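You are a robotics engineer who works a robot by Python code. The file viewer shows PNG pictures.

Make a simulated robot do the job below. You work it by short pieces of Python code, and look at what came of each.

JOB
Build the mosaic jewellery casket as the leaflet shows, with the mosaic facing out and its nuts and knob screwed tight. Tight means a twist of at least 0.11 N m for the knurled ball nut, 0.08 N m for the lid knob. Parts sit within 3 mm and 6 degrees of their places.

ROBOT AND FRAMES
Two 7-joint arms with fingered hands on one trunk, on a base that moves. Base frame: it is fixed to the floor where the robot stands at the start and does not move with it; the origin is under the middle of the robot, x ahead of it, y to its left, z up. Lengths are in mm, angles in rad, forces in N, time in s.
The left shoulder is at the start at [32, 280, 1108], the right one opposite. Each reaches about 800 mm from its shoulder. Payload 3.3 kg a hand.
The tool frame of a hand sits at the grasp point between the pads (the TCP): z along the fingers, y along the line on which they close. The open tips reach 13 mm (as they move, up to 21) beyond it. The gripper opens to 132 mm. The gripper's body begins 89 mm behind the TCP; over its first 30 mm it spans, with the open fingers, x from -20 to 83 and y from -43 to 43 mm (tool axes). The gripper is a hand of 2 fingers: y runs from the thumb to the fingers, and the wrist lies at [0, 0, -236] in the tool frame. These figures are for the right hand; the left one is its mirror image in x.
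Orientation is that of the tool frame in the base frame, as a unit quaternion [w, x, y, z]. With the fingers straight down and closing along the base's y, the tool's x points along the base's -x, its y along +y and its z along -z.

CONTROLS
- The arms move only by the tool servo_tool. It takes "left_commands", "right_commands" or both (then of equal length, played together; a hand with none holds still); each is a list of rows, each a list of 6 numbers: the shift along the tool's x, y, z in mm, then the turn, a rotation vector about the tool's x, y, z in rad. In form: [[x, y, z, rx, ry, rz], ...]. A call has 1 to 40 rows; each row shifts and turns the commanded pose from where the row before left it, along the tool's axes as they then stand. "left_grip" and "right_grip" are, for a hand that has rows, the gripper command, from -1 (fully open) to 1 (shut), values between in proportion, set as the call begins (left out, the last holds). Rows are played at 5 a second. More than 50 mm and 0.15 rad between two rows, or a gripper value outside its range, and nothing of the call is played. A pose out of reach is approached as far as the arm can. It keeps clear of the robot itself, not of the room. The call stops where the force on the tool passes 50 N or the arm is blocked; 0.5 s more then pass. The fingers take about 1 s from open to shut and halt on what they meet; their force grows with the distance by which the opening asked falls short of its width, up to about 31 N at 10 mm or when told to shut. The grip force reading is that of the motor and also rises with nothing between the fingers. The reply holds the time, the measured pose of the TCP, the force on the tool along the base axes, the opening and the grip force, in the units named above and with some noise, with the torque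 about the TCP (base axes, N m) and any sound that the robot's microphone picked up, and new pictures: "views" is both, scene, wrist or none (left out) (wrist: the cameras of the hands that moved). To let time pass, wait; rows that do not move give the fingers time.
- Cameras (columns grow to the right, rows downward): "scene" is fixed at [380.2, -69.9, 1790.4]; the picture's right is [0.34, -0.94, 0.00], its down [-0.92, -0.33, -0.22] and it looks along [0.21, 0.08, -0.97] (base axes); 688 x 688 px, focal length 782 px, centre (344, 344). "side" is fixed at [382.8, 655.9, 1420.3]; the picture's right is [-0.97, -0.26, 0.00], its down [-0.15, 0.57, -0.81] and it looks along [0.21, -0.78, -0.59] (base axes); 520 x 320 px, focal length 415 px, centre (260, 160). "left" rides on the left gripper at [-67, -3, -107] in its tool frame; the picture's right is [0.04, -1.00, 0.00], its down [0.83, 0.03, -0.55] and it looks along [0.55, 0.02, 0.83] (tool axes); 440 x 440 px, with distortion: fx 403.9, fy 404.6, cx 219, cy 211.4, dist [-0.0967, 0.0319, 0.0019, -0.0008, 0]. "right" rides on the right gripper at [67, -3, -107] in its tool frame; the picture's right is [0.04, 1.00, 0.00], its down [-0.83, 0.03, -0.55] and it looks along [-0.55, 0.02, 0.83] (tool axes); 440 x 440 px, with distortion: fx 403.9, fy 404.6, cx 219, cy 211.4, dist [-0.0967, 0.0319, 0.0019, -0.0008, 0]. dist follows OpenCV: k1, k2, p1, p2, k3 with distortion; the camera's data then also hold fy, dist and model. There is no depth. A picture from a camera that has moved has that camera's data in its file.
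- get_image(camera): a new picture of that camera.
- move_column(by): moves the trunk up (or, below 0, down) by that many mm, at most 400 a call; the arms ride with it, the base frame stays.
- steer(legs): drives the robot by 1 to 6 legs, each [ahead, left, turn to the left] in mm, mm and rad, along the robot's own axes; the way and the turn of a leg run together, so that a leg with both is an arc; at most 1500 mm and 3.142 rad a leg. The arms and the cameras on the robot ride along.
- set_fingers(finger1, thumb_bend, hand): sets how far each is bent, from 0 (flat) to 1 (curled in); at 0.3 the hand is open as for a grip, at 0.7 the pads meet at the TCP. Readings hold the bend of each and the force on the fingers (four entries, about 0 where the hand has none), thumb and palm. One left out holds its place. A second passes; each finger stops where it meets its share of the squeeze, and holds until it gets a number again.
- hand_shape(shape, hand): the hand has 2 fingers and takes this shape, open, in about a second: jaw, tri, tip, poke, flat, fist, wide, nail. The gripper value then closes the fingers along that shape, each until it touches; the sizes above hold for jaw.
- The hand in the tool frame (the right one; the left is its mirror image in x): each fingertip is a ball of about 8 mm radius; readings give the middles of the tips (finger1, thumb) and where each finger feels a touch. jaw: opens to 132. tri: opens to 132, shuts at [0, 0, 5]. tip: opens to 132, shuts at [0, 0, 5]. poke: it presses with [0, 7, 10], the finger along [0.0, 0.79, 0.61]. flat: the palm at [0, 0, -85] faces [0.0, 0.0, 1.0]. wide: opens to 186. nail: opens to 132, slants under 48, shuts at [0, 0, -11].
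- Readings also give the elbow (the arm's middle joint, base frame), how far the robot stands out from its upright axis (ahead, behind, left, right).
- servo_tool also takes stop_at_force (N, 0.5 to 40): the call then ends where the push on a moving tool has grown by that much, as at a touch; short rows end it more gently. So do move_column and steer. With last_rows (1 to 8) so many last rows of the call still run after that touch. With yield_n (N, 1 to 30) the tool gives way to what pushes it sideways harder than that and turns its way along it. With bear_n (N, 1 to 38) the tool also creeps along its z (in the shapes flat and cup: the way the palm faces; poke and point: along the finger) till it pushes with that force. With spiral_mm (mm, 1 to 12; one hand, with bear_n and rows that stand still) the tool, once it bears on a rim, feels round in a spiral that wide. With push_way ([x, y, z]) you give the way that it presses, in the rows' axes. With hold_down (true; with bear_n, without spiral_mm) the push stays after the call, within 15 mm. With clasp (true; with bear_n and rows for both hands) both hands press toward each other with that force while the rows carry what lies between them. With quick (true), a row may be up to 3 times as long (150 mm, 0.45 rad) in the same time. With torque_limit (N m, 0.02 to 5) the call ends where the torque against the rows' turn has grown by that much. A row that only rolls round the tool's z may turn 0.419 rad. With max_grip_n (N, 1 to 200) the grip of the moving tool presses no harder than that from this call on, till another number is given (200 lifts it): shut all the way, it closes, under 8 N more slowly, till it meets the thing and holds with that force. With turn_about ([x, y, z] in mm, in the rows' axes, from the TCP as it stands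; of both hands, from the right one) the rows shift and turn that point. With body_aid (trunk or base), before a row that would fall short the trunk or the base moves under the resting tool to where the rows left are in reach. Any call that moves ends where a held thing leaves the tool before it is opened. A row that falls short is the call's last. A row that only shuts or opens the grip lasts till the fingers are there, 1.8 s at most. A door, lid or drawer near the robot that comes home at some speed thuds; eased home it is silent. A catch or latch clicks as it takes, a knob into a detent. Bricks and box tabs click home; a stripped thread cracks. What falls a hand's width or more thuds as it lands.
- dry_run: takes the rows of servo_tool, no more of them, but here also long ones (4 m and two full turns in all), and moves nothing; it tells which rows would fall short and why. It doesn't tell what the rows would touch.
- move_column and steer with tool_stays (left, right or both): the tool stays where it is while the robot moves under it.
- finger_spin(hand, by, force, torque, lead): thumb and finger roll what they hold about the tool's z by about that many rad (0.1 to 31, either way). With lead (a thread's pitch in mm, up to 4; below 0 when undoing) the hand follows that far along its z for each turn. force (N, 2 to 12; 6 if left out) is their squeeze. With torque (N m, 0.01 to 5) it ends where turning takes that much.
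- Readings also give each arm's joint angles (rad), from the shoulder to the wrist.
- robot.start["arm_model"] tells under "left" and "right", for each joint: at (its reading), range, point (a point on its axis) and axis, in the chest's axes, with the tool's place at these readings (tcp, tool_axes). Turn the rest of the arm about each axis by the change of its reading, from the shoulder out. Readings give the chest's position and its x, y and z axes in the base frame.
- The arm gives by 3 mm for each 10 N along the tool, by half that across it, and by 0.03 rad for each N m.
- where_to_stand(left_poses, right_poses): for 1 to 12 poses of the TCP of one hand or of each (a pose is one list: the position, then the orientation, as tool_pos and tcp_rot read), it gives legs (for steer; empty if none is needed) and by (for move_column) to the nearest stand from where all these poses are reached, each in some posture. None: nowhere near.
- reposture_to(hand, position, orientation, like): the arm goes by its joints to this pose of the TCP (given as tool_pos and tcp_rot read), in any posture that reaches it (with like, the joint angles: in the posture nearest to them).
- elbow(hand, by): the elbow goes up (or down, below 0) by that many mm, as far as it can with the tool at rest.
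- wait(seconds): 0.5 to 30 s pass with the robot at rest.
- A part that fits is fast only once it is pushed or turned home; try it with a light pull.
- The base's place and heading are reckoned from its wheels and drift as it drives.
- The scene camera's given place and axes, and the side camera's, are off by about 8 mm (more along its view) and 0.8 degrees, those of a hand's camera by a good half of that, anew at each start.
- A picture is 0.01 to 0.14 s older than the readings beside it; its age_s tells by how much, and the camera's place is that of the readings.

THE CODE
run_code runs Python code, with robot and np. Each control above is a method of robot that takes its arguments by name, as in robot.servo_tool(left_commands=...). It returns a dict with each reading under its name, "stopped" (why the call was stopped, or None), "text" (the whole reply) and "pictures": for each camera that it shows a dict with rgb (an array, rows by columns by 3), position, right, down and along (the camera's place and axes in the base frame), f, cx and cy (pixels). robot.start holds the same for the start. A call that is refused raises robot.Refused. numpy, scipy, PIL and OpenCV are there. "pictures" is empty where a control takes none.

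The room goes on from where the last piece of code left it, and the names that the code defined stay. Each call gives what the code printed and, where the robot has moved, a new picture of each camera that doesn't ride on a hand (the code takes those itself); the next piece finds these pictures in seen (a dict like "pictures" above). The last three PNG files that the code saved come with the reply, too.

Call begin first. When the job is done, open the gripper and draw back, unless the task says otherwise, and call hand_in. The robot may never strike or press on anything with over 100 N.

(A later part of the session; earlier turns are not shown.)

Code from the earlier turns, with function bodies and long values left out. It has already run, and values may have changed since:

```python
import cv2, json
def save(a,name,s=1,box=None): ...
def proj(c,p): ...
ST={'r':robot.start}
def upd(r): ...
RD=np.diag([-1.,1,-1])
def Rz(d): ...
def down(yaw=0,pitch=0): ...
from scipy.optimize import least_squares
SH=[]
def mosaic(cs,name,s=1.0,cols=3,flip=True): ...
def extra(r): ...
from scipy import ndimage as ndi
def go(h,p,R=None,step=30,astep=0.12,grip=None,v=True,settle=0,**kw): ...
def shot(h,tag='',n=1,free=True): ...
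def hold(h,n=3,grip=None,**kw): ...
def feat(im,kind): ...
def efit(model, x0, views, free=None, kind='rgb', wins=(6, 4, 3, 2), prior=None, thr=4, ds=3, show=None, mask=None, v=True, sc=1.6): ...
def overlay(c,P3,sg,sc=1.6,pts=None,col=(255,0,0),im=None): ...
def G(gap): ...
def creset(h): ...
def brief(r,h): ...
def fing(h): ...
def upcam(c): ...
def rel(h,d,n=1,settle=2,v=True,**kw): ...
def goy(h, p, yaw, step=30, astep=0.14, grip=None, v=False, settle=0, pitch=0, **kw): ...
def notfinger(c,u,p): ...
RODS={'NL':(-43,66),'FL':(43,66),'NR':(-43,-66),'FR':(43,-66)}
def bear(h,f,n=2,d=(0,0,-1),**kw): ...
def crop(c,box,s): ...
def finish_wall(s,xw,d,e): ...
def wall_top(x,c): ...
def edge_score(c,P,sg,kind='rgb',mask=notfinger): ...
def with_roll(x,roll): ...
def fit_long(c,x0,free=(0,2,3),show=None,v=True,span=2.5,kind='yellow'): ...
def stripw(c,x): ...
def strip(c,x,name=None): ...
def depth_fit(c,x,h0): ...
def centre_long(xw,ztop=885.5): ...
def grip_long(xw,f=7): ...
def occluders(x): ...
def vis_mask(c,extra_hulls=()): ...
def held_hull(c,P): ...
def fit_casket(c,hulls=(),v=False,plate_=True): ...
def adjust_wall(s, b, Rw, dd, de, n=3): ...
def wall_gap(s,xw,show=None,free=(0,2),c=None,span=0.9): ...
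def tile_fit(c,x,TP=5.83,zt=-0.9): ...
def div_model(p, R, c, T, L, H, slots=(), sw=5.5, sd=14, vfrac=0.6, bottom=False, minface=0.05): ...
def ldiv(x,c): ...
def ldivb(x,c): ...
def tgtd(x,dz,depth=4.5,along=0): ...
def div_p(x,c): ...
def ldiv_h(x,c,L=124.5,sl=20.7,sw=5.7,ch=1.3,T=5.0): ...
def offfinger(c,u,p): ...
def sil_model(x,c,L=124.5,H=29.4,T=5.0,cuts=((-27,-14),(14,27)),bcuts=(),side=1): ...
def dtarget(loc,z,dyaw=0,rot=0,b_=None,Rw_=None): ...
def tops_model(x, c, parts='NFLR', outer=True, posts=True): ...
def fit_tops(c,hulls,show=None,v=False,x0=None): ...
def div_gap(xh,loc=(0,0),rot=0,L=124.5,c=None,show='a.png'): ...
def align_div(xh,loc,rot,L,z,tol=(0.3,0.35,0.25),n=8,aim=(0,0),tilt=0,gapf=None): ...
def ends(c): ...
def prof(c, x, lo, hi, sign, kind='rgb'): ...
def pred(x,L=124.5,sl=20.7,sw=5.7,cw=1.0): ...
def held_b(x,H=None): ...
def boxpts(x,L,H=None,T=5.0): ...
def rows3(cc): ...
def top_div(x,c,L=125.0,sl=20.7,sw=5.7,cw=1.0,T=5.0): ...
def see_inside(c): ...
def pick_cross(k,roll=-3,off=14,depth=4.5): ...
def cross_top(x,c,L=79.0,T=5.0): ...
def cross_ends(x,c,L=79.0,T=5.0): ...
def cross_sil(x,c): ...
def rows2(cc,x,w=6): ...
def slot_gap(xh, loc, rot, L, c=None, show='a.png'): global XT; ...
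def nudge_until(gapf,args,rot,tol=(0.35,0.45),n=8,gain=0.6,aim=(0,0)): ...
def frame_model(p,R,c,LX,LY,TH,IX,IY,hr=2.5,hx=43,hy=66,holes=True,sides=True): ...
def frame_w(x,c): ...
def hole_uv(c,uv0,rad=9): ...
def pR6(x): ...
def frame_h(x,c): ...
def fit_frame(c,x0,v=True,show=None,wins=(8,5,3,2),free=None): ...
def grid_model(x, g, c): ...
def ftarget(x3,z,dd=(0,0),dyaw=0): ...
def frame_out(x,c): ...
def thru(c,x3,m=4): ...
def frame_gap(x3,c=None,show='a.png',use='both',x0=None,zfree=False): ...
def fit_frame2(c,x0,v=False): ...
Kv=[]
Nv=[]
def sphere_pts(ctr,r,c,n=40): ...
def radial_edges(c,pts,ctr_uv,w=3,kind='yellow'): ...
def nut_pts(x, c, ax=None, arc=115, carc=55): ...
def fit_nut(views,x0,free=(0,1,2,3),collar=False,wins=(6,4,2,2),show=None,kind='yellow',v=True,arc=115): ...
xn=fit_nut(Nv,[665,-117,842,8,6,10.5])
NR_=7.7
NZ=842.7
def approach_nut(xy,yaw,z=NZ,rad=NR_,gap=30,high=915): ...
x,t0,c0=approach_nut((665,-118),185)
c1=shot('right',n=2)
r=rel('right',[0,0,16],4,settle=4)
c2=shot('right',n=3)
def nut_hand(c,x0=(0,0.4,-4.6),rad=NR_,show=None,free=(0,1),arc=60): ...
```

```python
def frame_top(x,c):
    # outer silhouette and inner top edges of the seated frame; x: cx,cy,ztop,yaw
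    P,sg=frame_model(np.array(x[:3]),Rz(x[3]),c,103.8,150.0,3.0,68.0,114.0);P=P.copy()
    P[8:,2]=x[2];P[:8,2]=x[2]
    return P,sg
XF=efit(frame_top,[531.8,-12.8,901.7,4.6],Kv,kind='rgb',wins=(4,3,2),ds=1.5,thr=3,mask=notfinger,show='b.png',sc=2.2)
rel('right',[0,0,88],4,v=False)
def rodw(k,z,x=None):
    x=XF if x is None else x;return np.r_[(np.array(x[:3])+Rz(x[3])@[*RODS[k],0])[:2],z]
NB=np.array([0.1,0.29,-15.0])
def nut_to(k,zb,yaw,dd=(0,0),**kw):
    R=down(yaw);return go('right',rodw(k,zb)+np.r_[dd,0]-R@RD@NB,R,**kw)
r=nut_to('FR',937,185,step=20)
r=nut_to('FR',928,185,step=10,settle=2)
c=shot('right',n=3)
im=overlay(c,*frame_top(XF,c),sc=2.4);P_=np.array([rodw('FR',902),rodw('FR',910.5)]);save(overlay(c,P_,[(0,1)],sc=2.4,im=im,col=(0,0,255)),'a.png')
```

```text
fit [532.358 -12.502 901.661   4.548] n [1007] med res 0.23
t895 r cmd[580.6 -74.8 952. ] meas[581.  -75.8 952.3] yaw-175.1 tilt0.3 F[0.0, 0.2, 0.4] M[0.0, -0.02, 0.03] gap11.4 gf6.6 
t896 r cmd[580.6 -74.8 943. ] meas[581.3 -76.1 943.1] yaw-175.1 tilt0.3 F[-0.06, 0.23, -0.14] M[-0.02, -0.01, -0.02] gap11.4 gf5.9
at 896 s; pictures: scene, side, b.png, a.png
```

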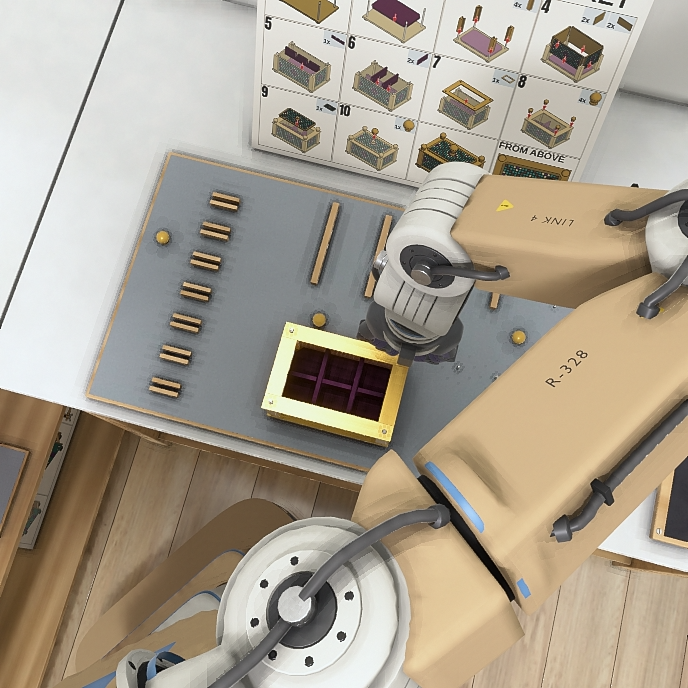

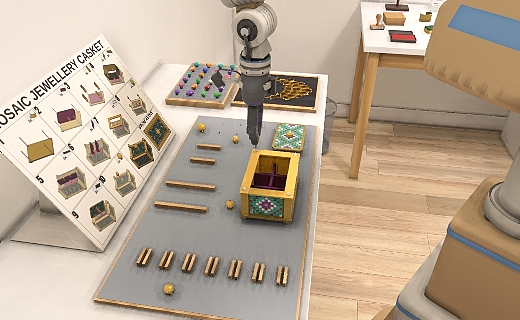

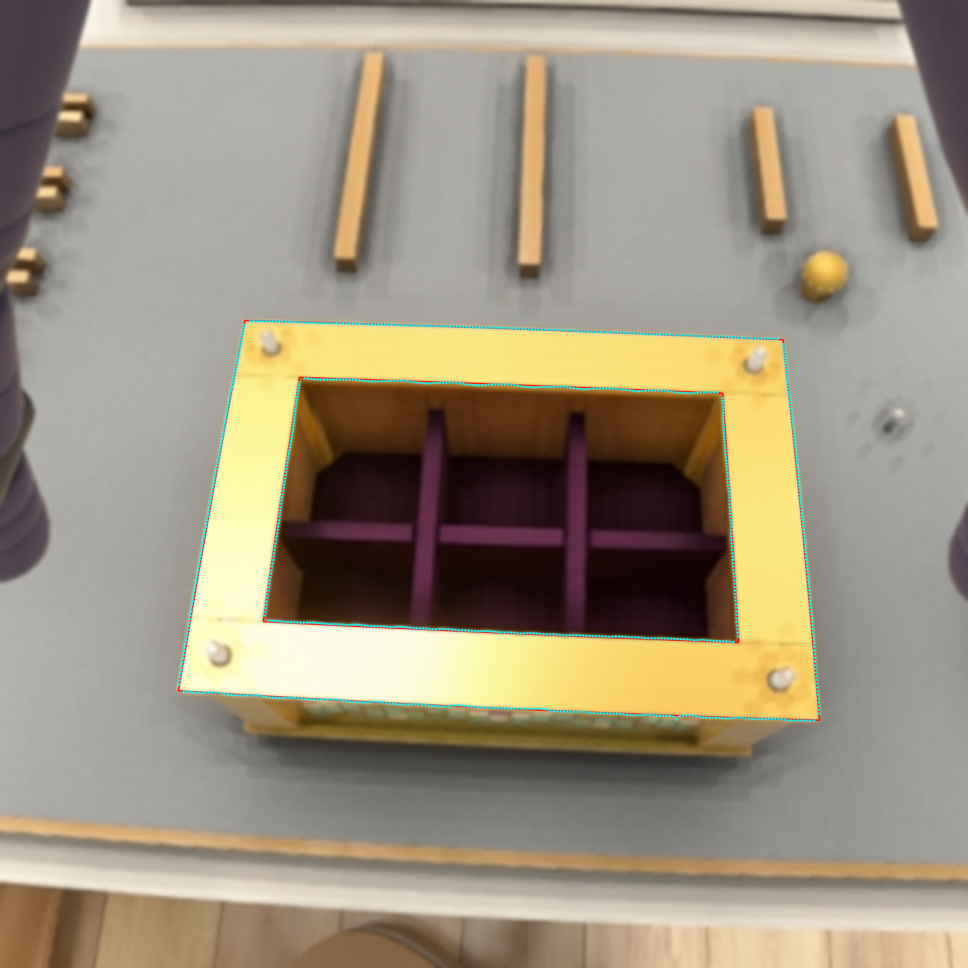

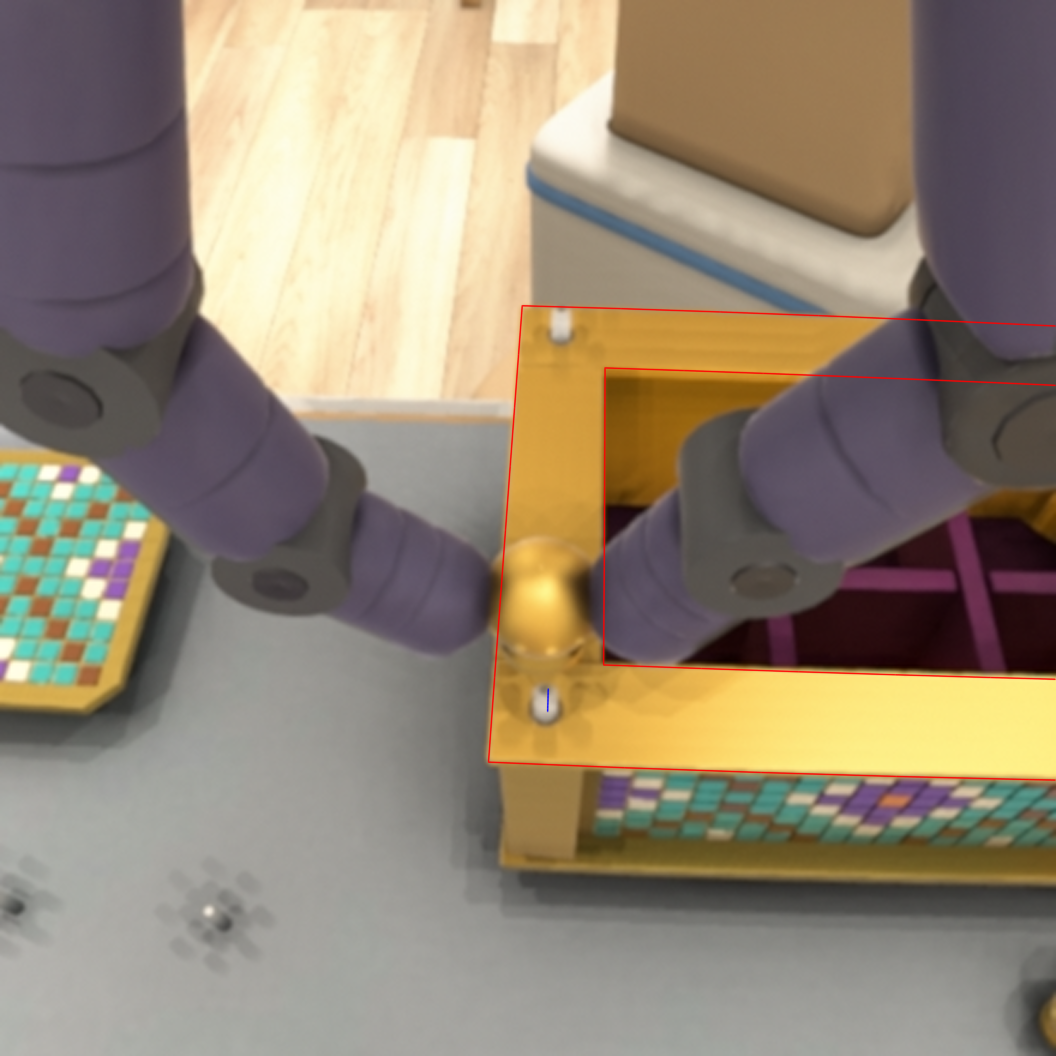

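```python
def near_nut(c):
    u0=proj(upcam(c),np.array([0,0.3,-7.]));return lambda c_,u,p: notfinger(c_,u,p) and np.linalg.norm((u-u0)/[1,1.15])>34
def nut_gap(k,c=None,show='a.png',others=()):
    c=c or shot('right',n=2);nn=near_nut(c);ou=[proj(c,rodw(o,913)) for o in others]
    x=efit(frame_top,XF,[c],kind='rgb',free=[0,1,3],wins=(5,3,2,2),ds=1.5,thr=3,mask=lambda c_,u,p:nn(c_,u,p) and all(np.linalg.norm(u-o)>30 for o in ou),prior=[2,2,0.2],v=False)
    pw=c['tcp']+c['Rt']@RD@NB;d=pw-rodw(k,XF[2],x)
    print('frame',x,'nut bottom rel rod',d)
    if show:
        im=overlay(c,*frame_top(x,c),sc=2.0);save(overlay(c,np.array([rodw(k,902,x),rodw(k,910.5,x)]),[(0,1)],sc=2.0,im=im,col=(0,0,255)),show)
    return d,c
def align_nut(k,h=11.5,tol=0.4,n=10,others=()):
    for i in range(n+1):
        d,c=nut_gap(k,others=others)
        if (np.hypot(*d[:2])<tol and abs(d[2]-h)<1.5) or i==n:break
        g=0.65 if np.hypot(*d[:2])<2 else 0.9
        dz=(h-d[2])*(0.9 if abs(d[2]-h)>2 else 0.5)
        r=rel('right',[-d[0]*g,-d[1]*g,dz+0.3*(-1)**i],max(1,int(abs(dz)/3)),stop_at_force=3,v=False)
        if r['stopped']:break
    return d
d=align_nut('FR')
r=bear('right',2.0,14);r=hold('right',3);fing('right')
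d,c=nut_gap('FR');save(crop(c,(165,195,285,315),5),'b.png')
```

```text
frame [532.003 -12.77  901.661   4.708] nut bottom rel rod [ 0.699 -0.96  26.373]
frame [531.161 -13.251 901.661   4.659] nut bottom rel rod [ 0.043  1.215 12.918]
frame [531.484 -12.334 901.661   4.59 ] nut bottom rel rod [-0.248 -0.037 12.308]
t901 r cmd[579.6 -74.3 921.9] meas[579.6 -74.3 921.9] yaw-175.1 tilt0.3 F[0.29, -0.17, -0.15] M[-0.02, -0.02, 0.04] gap10.7 gf5.8 
t902 r cmd[579.6 -74.3 921.9] meas[579.6 -74.3 921.9] yaw-175.1 tilt0.3 F[1.22, -0.59, -0.1] M[0.01, -0.01, 0.01] gap10.7 gf6.2 
   tips [[0.2, 12.8, 4.6], [0.0, -13.6, 3.9]] touch [[-0.3, 7.7, 5.7], [0.1, -8.0, 4.3]] ff [6.5, 0.1, 0.0, 0.0, 6.1, 0.1]
frame [531.187 -12.526 901.661   4.708] nut bottom rel rod [-0.13   0.166  5.173]
at 902 s; pictures: scene, side, a.png, b.png
```

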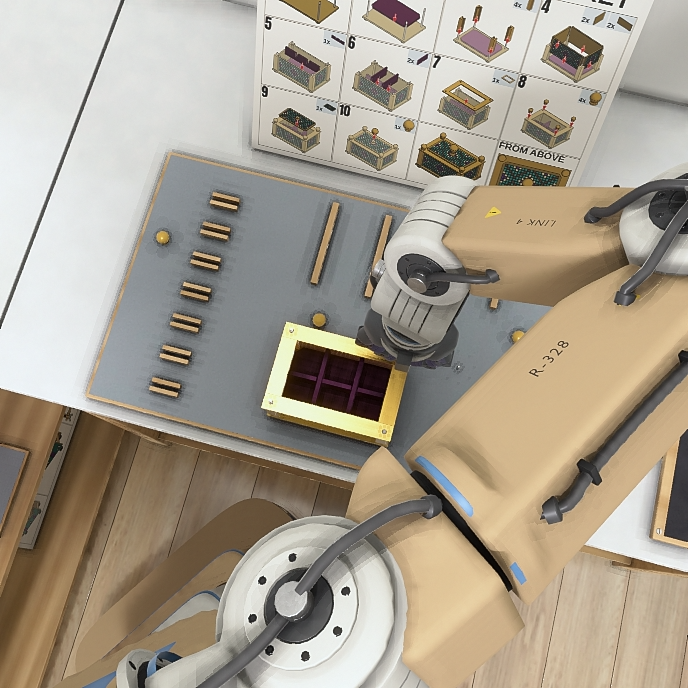

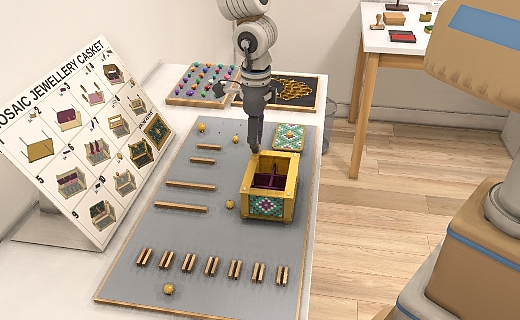

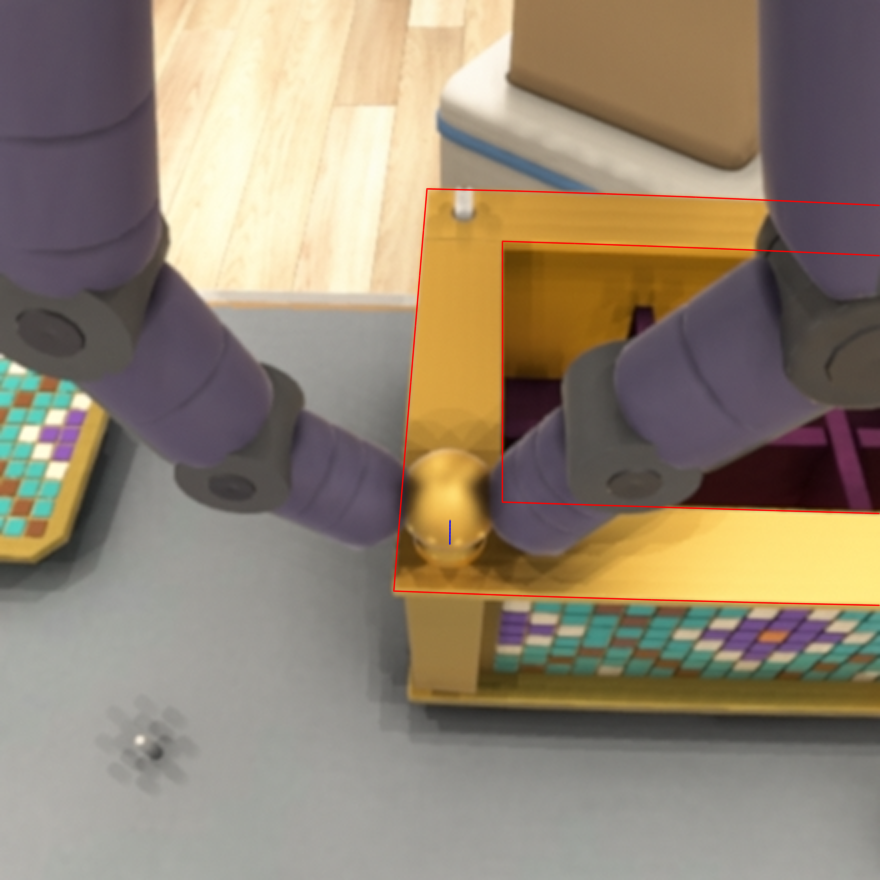

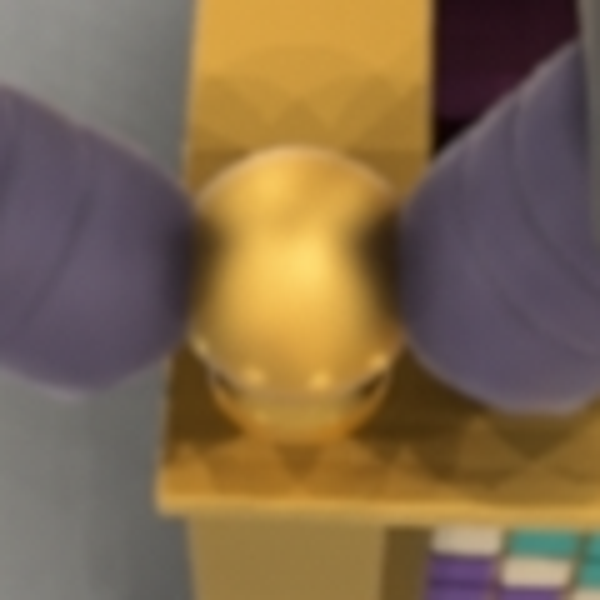

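```python
r=bear('right',2.0,10);r=hold('right',4);fing('right')
d,c=nut_gap('FR');save(crop(c,(165,195,285,315),5),'b.png')
print(r['text'][r['text'].find('right_tool'):])
```

```text
t904 r cmd[580.7 -74.4 921.3] meas[580.7 -74.4 921.3] yaw-175.1 tilt0.3 F[2.0, -1.46, 1.2] M[-0.05, -0.01, 0.0] gap10.6 gf6.7 
t905 r cmd[580.7 -74.4 921.3] meas[580.7 -74.4 921.3] yaw-175.1 tilt0.3 F[2.14, -1.7, 1.54] M[-0.02, 0.01, 0.01] gap10.6 gf6.0 
   tips [[0.4, 13.6, 6.1], [0.0, -13.6, 3.9]] touch [[0.3, 8.3, 5.7], [0.3, -8.7, 4.4]] ff [7.2, 0.0, 0.0, 0.1, 5.6, 0.0]
frame [531.635 -12.809 901.661   4.245] nut bottom rel rod [1.141 0.743 4.66 ]
right_tool_pos: [580.9, -74.6, 921.3]
right_tcp_rot: [0.002, 0.999, 0.043, -0.002]
right_force: [1.8, -1.8, 1.0]
right_mean force: [2.14, -1.7, 1.54]
right_moment: [-0.02, 0.01, 0.01]
right_finger_gap: 10.6
right_grasp_force: 6.0
right_shape: tip
right_bend: [0.67, 0.66]
right_finger forces: [7.2, 0.0, 0.0, 0.1, 5.6, 0.0]
right_fingertips: [[0.4, 13.6, 6.1], [0.0, -13.6, 3.9]]
right_touch: [[0.3, 8.3, 5.7], [0.3, -8.7, 4.4]]
right_joint angles: [1.082, 1.618, -1.855, 2.068, -0.853, -0.321, -1.84]
right_elbow: [585.9, -226.7, 1358.0]
right joints allow a turn about the tool's z of: [4.712, -1.047]
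trunk travel left (down, up): [-654.0, 107.0]
robot x, y, heading: [75.7, 23.0, 1.067]
stands out: [486.0, 302.0, 337.0, 637.0]
chest position: [77.1, 27.2, 1372.7]
chest axes: [[0.4868, 0.8735, -0.0041], [-0.8735, 0.4868, 0.0022], [0.0039, 0.0025, 1.0]]
at 905 s; pictures: scene, side, a.png, b.png
```

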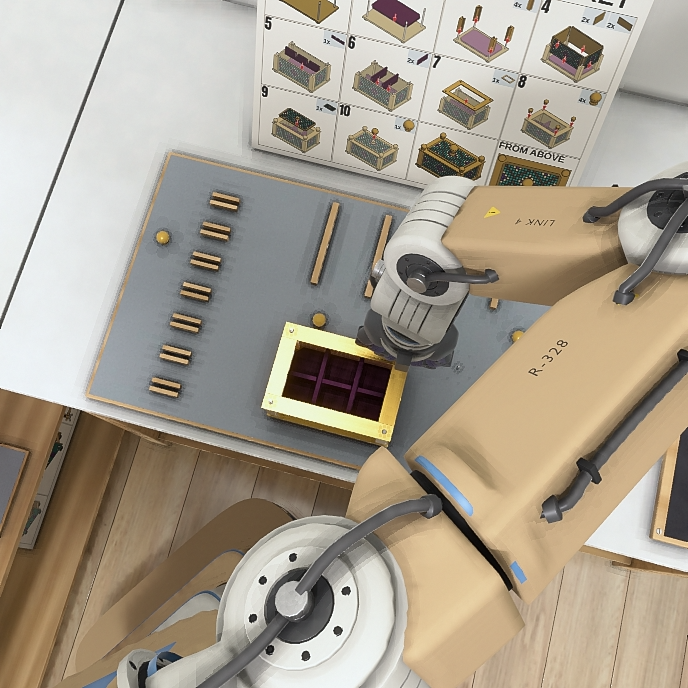

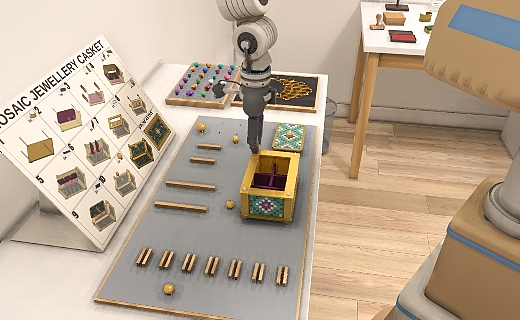

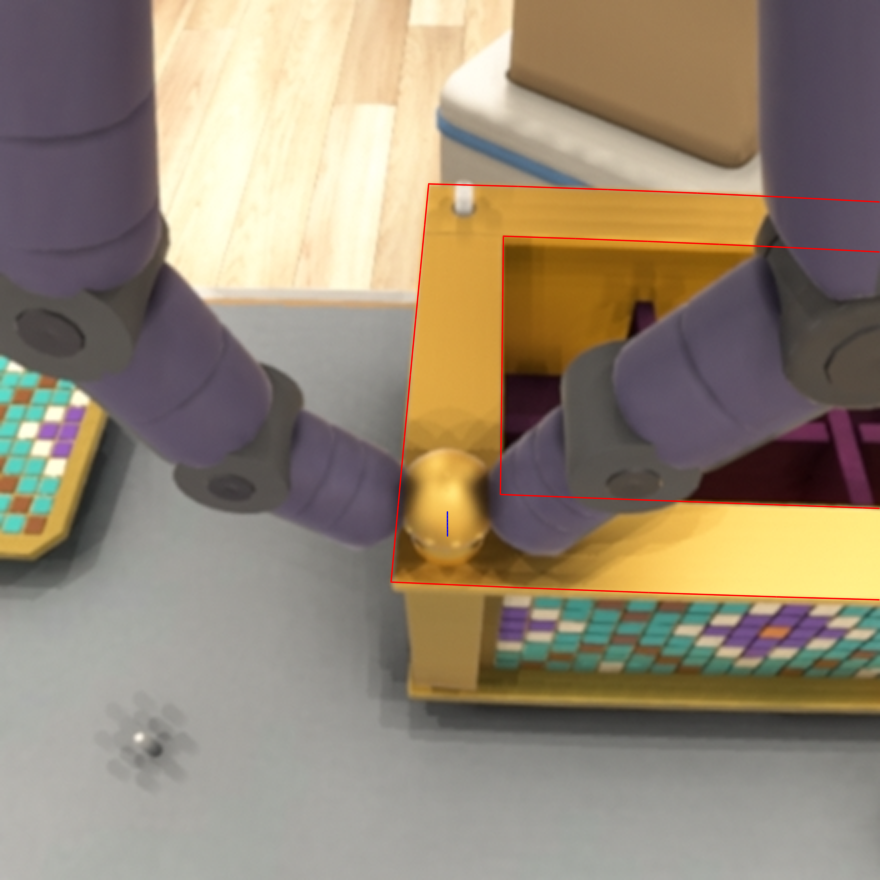

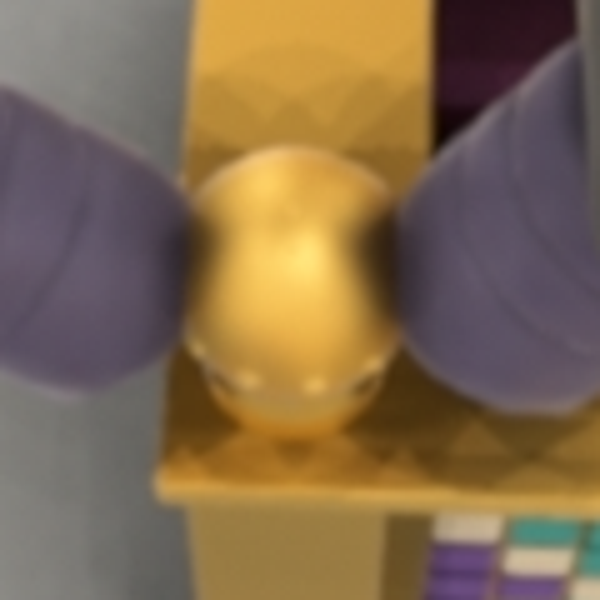

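```python
cA=c
r=rel('right',[0.6,-0.5,0],1,settle=5);fing('right')
d,c=nut_gap('FR')
cp=[SH[cA['i']-1],cA,c]
save(np.hstack([crop(cc,(165,195,285,365),5) for cc in cp]),'b.png')
for cc in cp:
    xq=efit(frame_top,XF,[cc],kind='rgb',free=[0,1,2,3],wins=(5,3,2,2),ds=1.5,thr=3,mask=near_nut(cc),prior=[2,2,2,2]);print(cc['tcp']+cc['Rt']@RD@NB-rodw('FR',xq[2],xq))
```

```text
t906 r cmd[581.3 -74.9 921.3] meas[581.  -74.4 920.9] yaw-175.0 tilt0.3 F[0.64, -1.21, 3.87] M[-0.03, -0.01, 0.01] gap11.0 gf5.8 
   tips [[0.2, 12.7, 4.5], [0.0, -13.6, 3.9]] touch [[0.4, 7.8, 4.8], [-0.1, -8.1, 3.7]] ff [7.4, 0.0, 0.1, 0.1, 6.3, 0.0]
frame [531.664 -12.772 901.661   4.243] nut bottom rel rod [1.375 0.678 4.212]
fit [531.07  -12.523 901.496   4.83 ] n [503] med res 0.22
[-0.146  0.06   5.338]
fit [531.711 -12.801 901.773   4.236] n [554] med res 0.25
[1.074 0.743 4.548]
fit [531.796 -12.752 901.848   4.261] n [559] med res 0.27
[1.223 0.643 4.025]
at 906 s; pictures: scene, side, a.png, b.png
```

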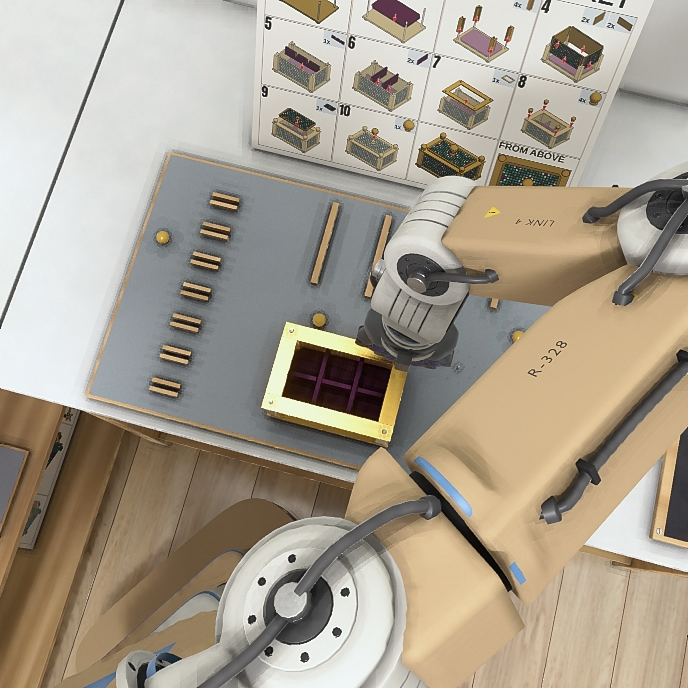

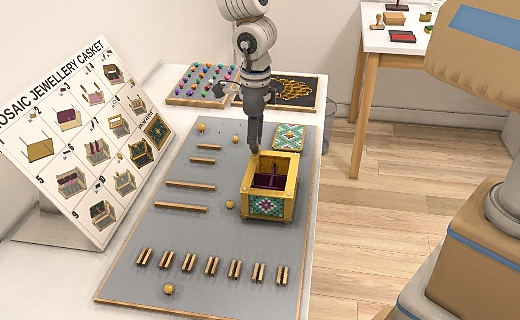

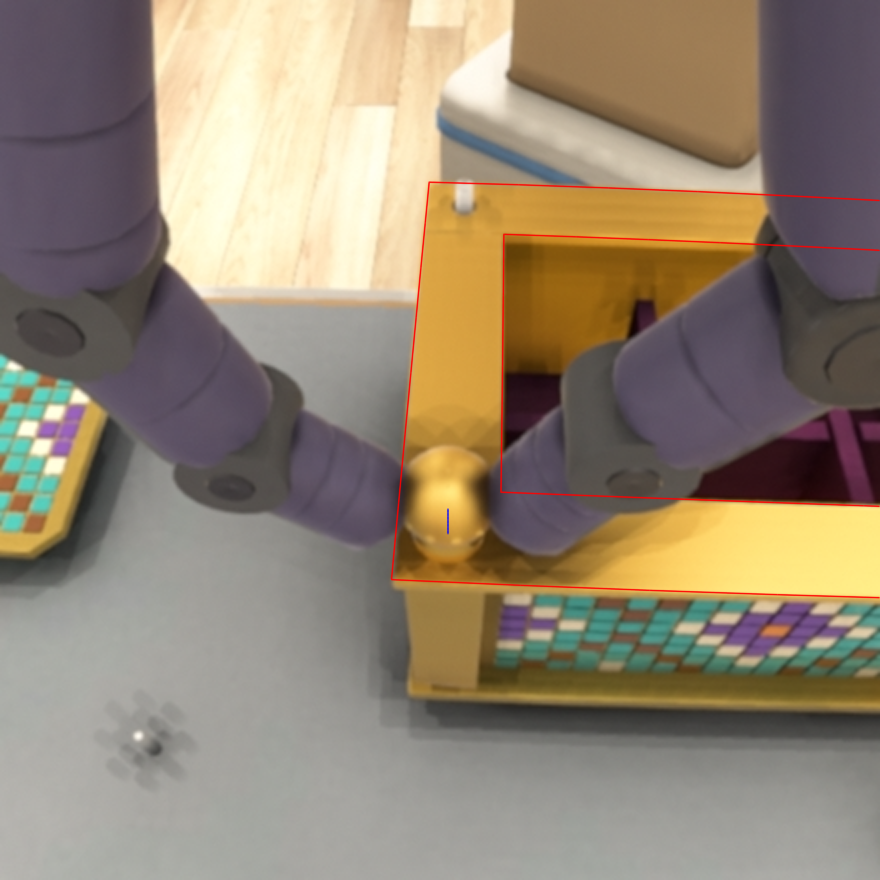

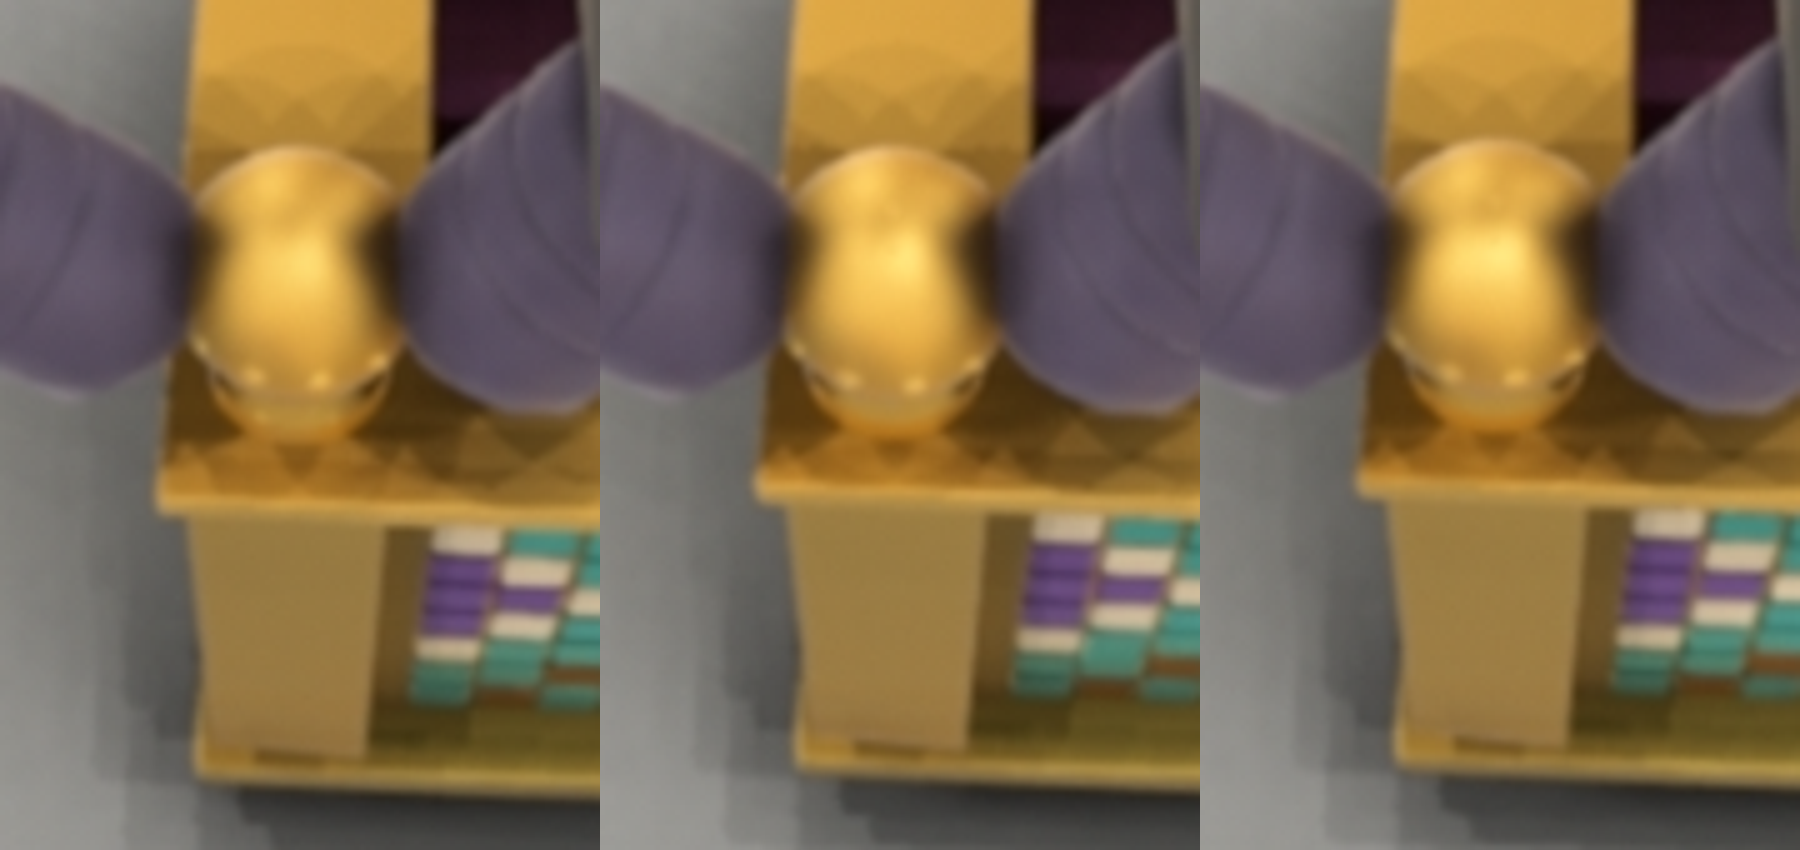

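```python
def spin(by,**kw):
    r=upd(robot.finger_spin(hand='right',by=by,**kw));creset('right');print(brief(r,'right'));print('   ',extra(r),r['stopped']);print('   j7',r['right_joint angles'][6]);return r
r=spin(6.3,lead=0.7,torque=0.1,force=6)
print(r['text'][r['text'].find('right_tool'):])
c=shot('right',n=2);mosaic([c],'a.png',2,1)
```

```text
t925 r cmd[580.6 -74.9 919.4] meas[580.5 -74.6 920.1] yaw3.9 tilt0.0 F[-0.09, 0.0, -0.26] M[0.02, 0.01, -0.01] gap17.2 gf0.1 
    {'fingers rolled': 6.301, 'strokes': 3} None
   j7 1.321
right_tool_pos: [580.5, -74.6, 920.1]
right_tcp_rot: [0.0, -0.034, 0.999, 0.0]
right_force: [1.1, 0.1, 0.2]
right_mean force: [-0.09, 0.0, -0.26]
right_moment: [0.02, 0.01, -0.01]
right_finger_gap: 17.2
right_grasp_force: 0.1
right_shape: tip
right_bend: [0.65, 0.65]
right_finger forces: [0.0, 0.1, 0.0, 0.1, 0.0, 0.1]
right_fingertips: [[-0.9, 16.5, 5.6], [0.2, -17.3, 4.9]]
right_joint angles: [0.698, 1.618, -1.499, 2.068, -0.819, -0.321, 1.321]
right_elbow: [588.0, -227.2, 1362.9]
trunk travel left (down, up): [-654.0, 107.0]
robot x, y, heading: [75.7, 23.0, 1.067]
stands out: [486.0, 302.0, 337.0, 636.0]
chest position: [76.8, 27.5, 1372.7]
chest axes: [[0.4868, 0.8735, -0.0041], [-0.8735, 0.4868, 0.0019], [0.0037, 0.0027, 1.0]]
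fingers rolled: 6.301
strokes: 3
at 925 s; pictures: scene, side, a.png
```

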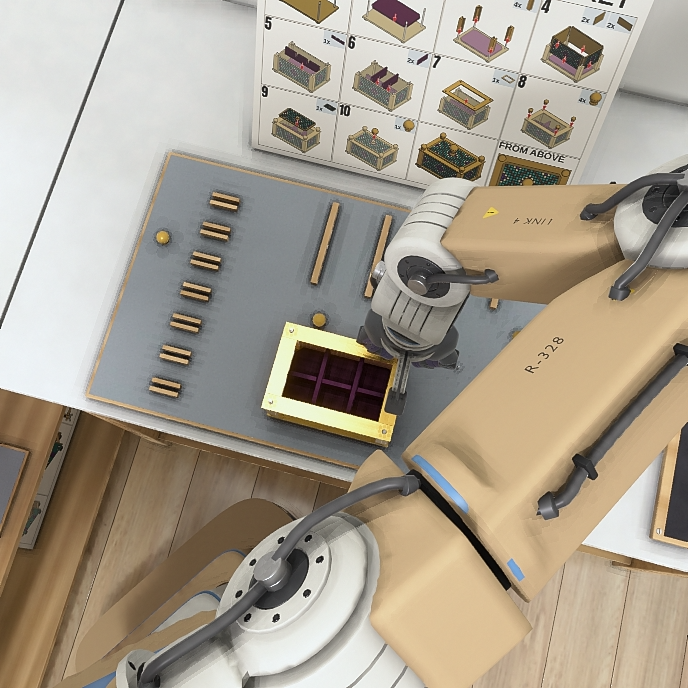

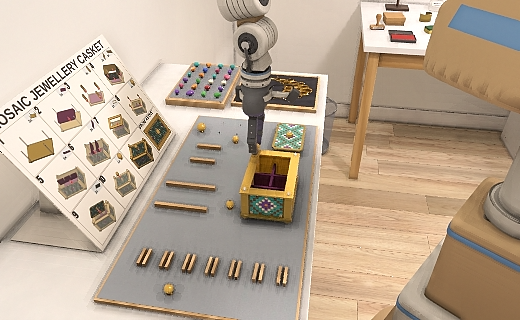

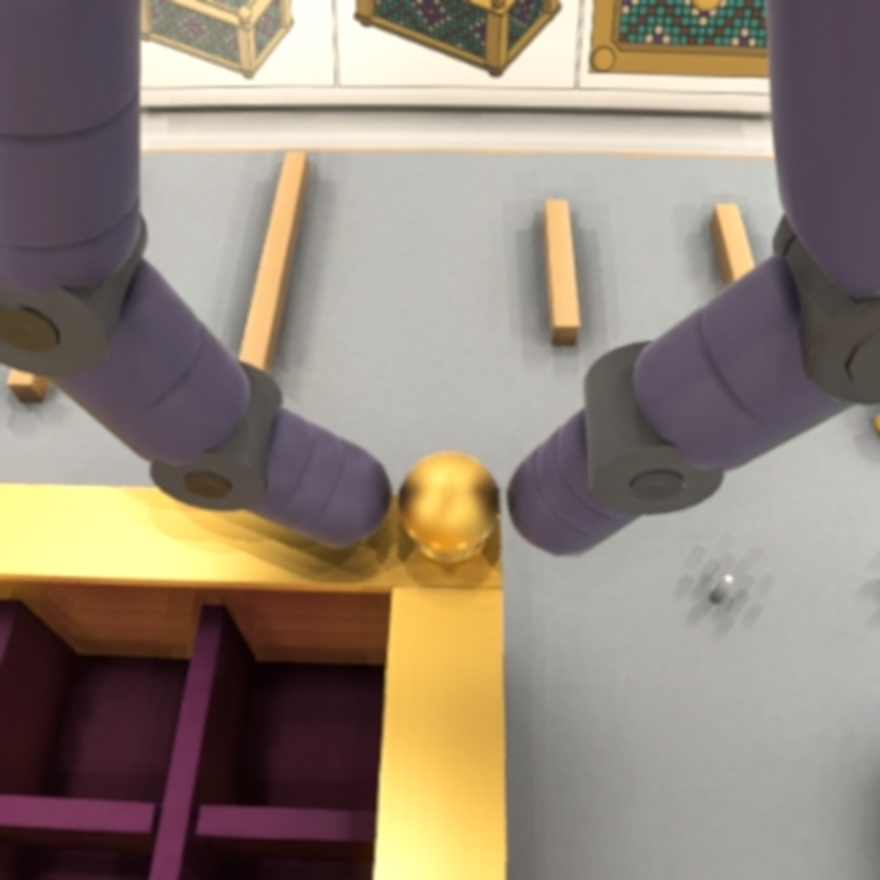

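```python
def frame_top(x,c):
    P,sg=frame_model(np.array(x[:3]),Rz(x[3]),c,103.8,150.0,3.0,68.0,114.0);P=P.copy()
    P[8:,2]=x[2]      # inner: top edges; outer: silhouette
    return P,sg
def nut_height(k,c,h0=14,show='a.png',rad=NR_):
    nn=near_nut(c)
    x=efit(frame_top,XF,[c],kind='rgb',free=[0,1,3],wins=(5,3,2,2),ds=1.5,thr=3,mask=nn,prior=[2,2,0.2],v=False)
    n=fit_nut([c],[*rodw(k,XF[2]+h0,x),rad,5.8,10],free=(0,1),kind='rgb',arc=100,v=False,wins=(6,4,2,2))
    o=c['position'];v=n[:3]-o;a=rodw(k,0,x)[:2];t=(a-o[:2])@v[:2]/(v[:2]@v[:2]);q=o+t*v
    print('frame',x,'ball centre above frame %.2f'%(q[2]-x[2]),'side miss',q[:2]-a,'in tool',RD@c['Rt'].T@(q-c['tcp']))
    if show:
        im=overlay(c,*frame_top(x,c),sc=2.0);P,_=sphere_pts(q,rad,c,24);save(overlay(c,P,[(i,(i+1)%24) for i in range(24)],sc=2.0,im=im,col=(0,0,255)),show)
    return q[2]-x[2]
h=nut_height('FR',c)
r=spin(12.6,lead=0.7,torque=0.1,force=6)
c=shot('right',n=2);h=nut_height('FR',c,h-1.4)
```

```text
frame [532.336 -11.756 901.661   4.516] ball centre above frame 12.29 side miss [ 0.01  -0.112] in tool [-0.13   0.627 -5.47 ]
t971 r cmd[580.  -75.2 917.7] meas[579.7 -75.6 918.7] yaw2.1 tilt0.2 F[0.0, 0.3, -0.38] M[0.0, 0.0, -0.02] gap16.9 gf0.2 
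    {'fingers rolled': 12.601, 'strokes': 5} None
   j7 1.358
frame [532.526 -11.652 901.661   4.662] ball centre above frame 10.94 side miss [ 0.014 -0.208] in tool [ 0.776  1.008 -5.121]
at 971 s; pictures: scene, side, a.png
```

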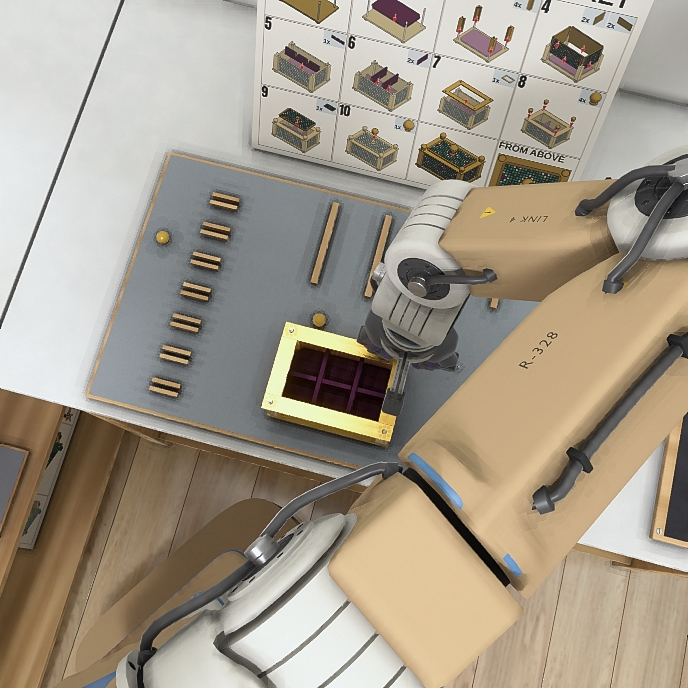

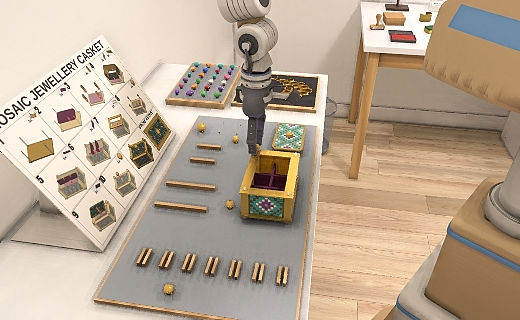

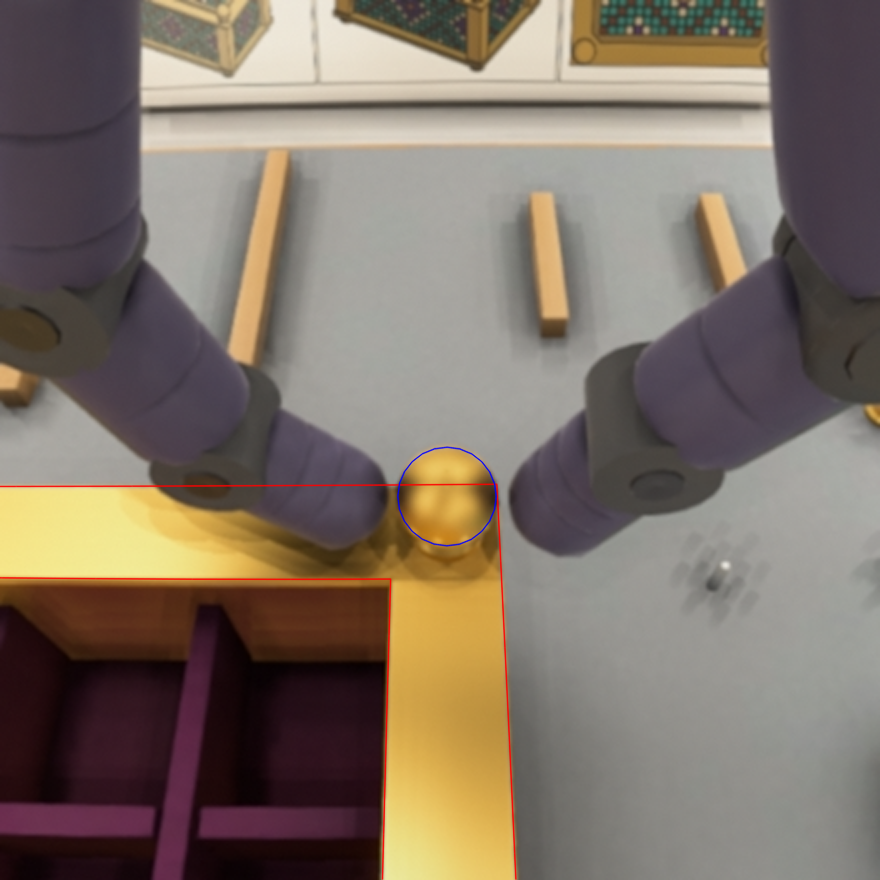

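```python
print(ST['r']['right_joint angles'],ST['r']['right_elbow'])
r=spin(12.6,lead=0.7,torque=0.1,force=6)
print(r['text'][r['text'].find('right_tool'):])
c=shot('right',n=2);h=nut_height('FR',c,h-0.7)
```

```text
[0.187, 1.621, -1.021, 2.066, -0.78, -0.318, 1.358] [591.5, -220.4, 1367.3]
t1014 r cmd[570.7 -64.9 918.2] meas[570.7 -65.7 917.5] yaw-26.2 tilt1.6 F[-3.9, 0.46, 0.53] M[0.02, 0.03, -0.03] gap0.0 gf13.1 the grip shut on nothing
    {'fingers rolled': 4.52, 'strokes': 5} the grip shut on nothing
   j7 1.876
right_tool_pos: [570.7, -65.7, 917.5]
right_tcp_rot: [-0.013, 0.227, 0.974, 0.004]
right_force: [-2.2, -0.2, -0.2]
right_mean force: [-3.9, 0.46, 0.53]
right_moment: [0.02, 0.03, -0.03]
right_finger_gap: 0.0
right_grasp_force: 13.1
right_shape: tip
right_bend: [0.72, 0.7]
right_finger forces: [0.0, 0.1, 0.0, 0.0, 0.1, 0.0]
right_fingertips: [[0.6, 1.8, 4.3], [0.3, -8.3, 4.9]]
right_joint angles: [0.103, 1.602, -0.911, 2.077, -0.806, -0.307, 1.876]
right_elbow: [591.5, -218.1, 1364.8]
trunk travel left (down, up): [-654.0, 107.0]
robot x, y, heading: [75.7, 23.0, 1.067]
stands out: [486.0, 302.0, 338.0, 636.0]
chest position: [76.5, 27.6, 1372.6]
chest axes: [[0.4868, 0.8735, -0.004], [-0.8735, 0.4868, 0.0017], [0.0034, 0.0027, 1.0]]
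fingers rolled: 4.52
strokes: 5
stopped: the grip shut on nothing
frame [533.344 -12.029 901.661   5.1  ] ball centre above frame 11.04 side miss [-0.107 -0.199] in tool [14.329 -3.323 -5.181]
at 1014 s; pictures: scene, side, a.png
```

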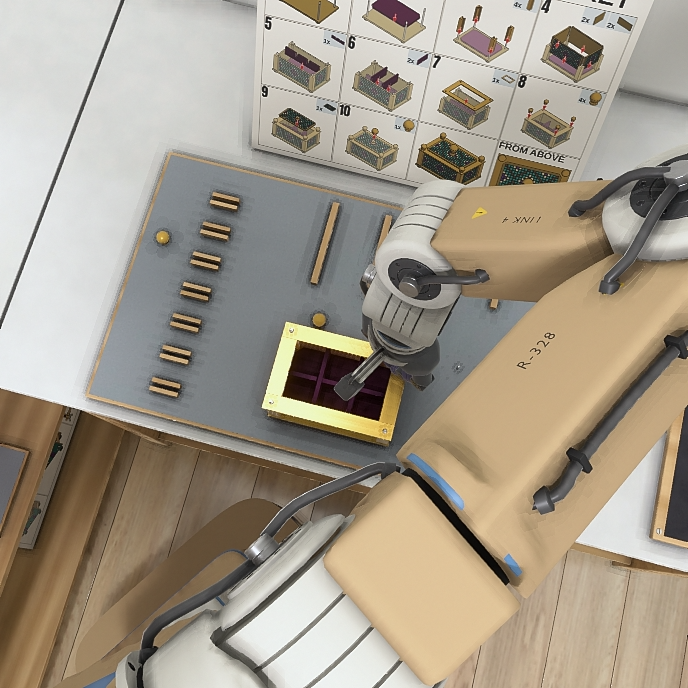

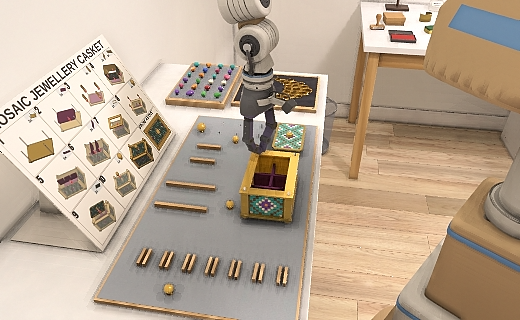

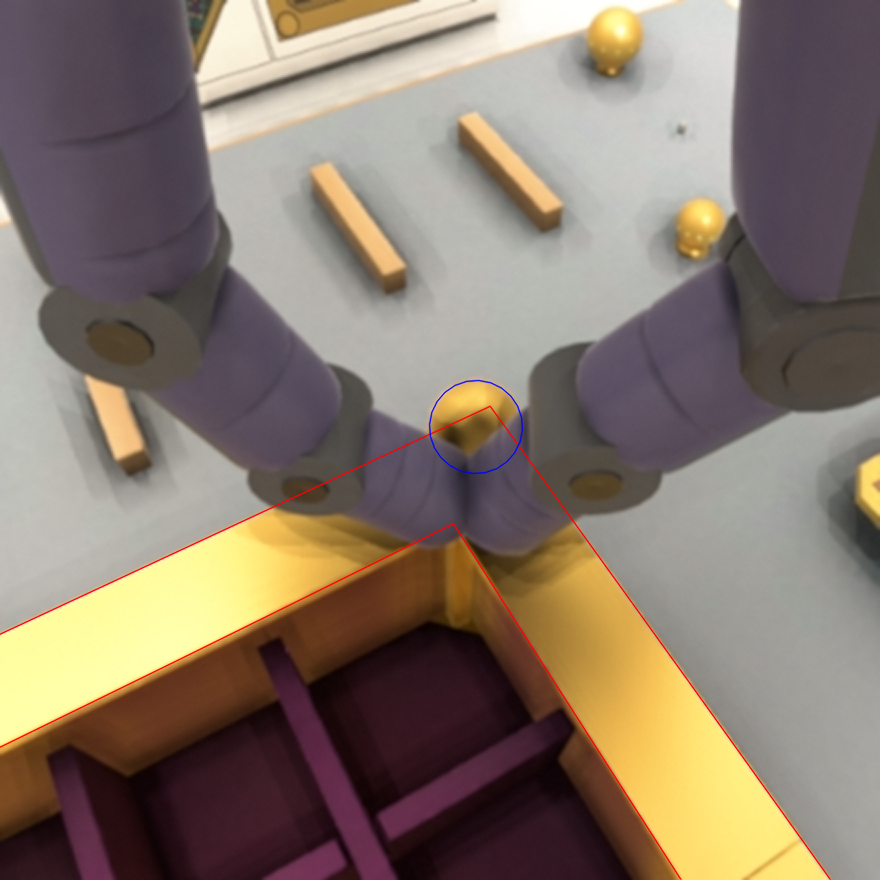

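```python
r=rel('right',[-2.5,1.5,1],2)
r=rel('right',[0,0,35],4)
r=hold('right',4,grip=G(100))
r=goy('right',[560,-60,965],5,settle=2,v=True);print(r['right_joint angles'])
c=shot('right',n=3)
x=efit(frame_top,XF,[c],kind='rgb',free=[0,1,2,3],wins=(6,4,3,2),ds=1.5,thr=3,mask=notfinger,show='a.png',sc=2.2)
```

```text
t1015 r cmd[568.1 -64.1 918.7] meas[568.1 -64.1 918.7] yaw-26.5 tilt1.4 F[0.18, 0.0, 0.01] M[-0.03, 0.0, 0.01] gap0.0 gf6.8 stopped in row 4 (right hand): the held thing left the tool; the commanded pose is now the measured one
t1016 r cmd[568.7 -63.5 954.2] meas[569.3 -62.9 954.7] yaw-26.5 tilt1.4 F[0.14, 0.03, 0.19] M[0.0, 0.01, -0.01] gap0.0 gf5.7 
t1018 r cmd[568.7 -63.5 954.2] meas[569.3 -62.9 954.7] yaw-26.5 tilt1.4 F[-0.03, 0.0, 0.0] M[0.0, -0.02, 0.01] gap97.5 gf0.1 
t1019 r cmd[560.2 -60.2 965. ] meas[560.6 -60.6 965. ] yaw5.0 tilt0.4 F[0.25, 0.17, 0.3] M[-0.03, 0.01, -0.02] gap97.5 gf0.0 
[0.141, 1.695, -0.824, 2.262, -0.942, -0.319, 1.503]
fit [530.91  -12.293 904.975   4.875] n [513] med res 0.12
at 1019 s; pictures: scene, side, a.png
```

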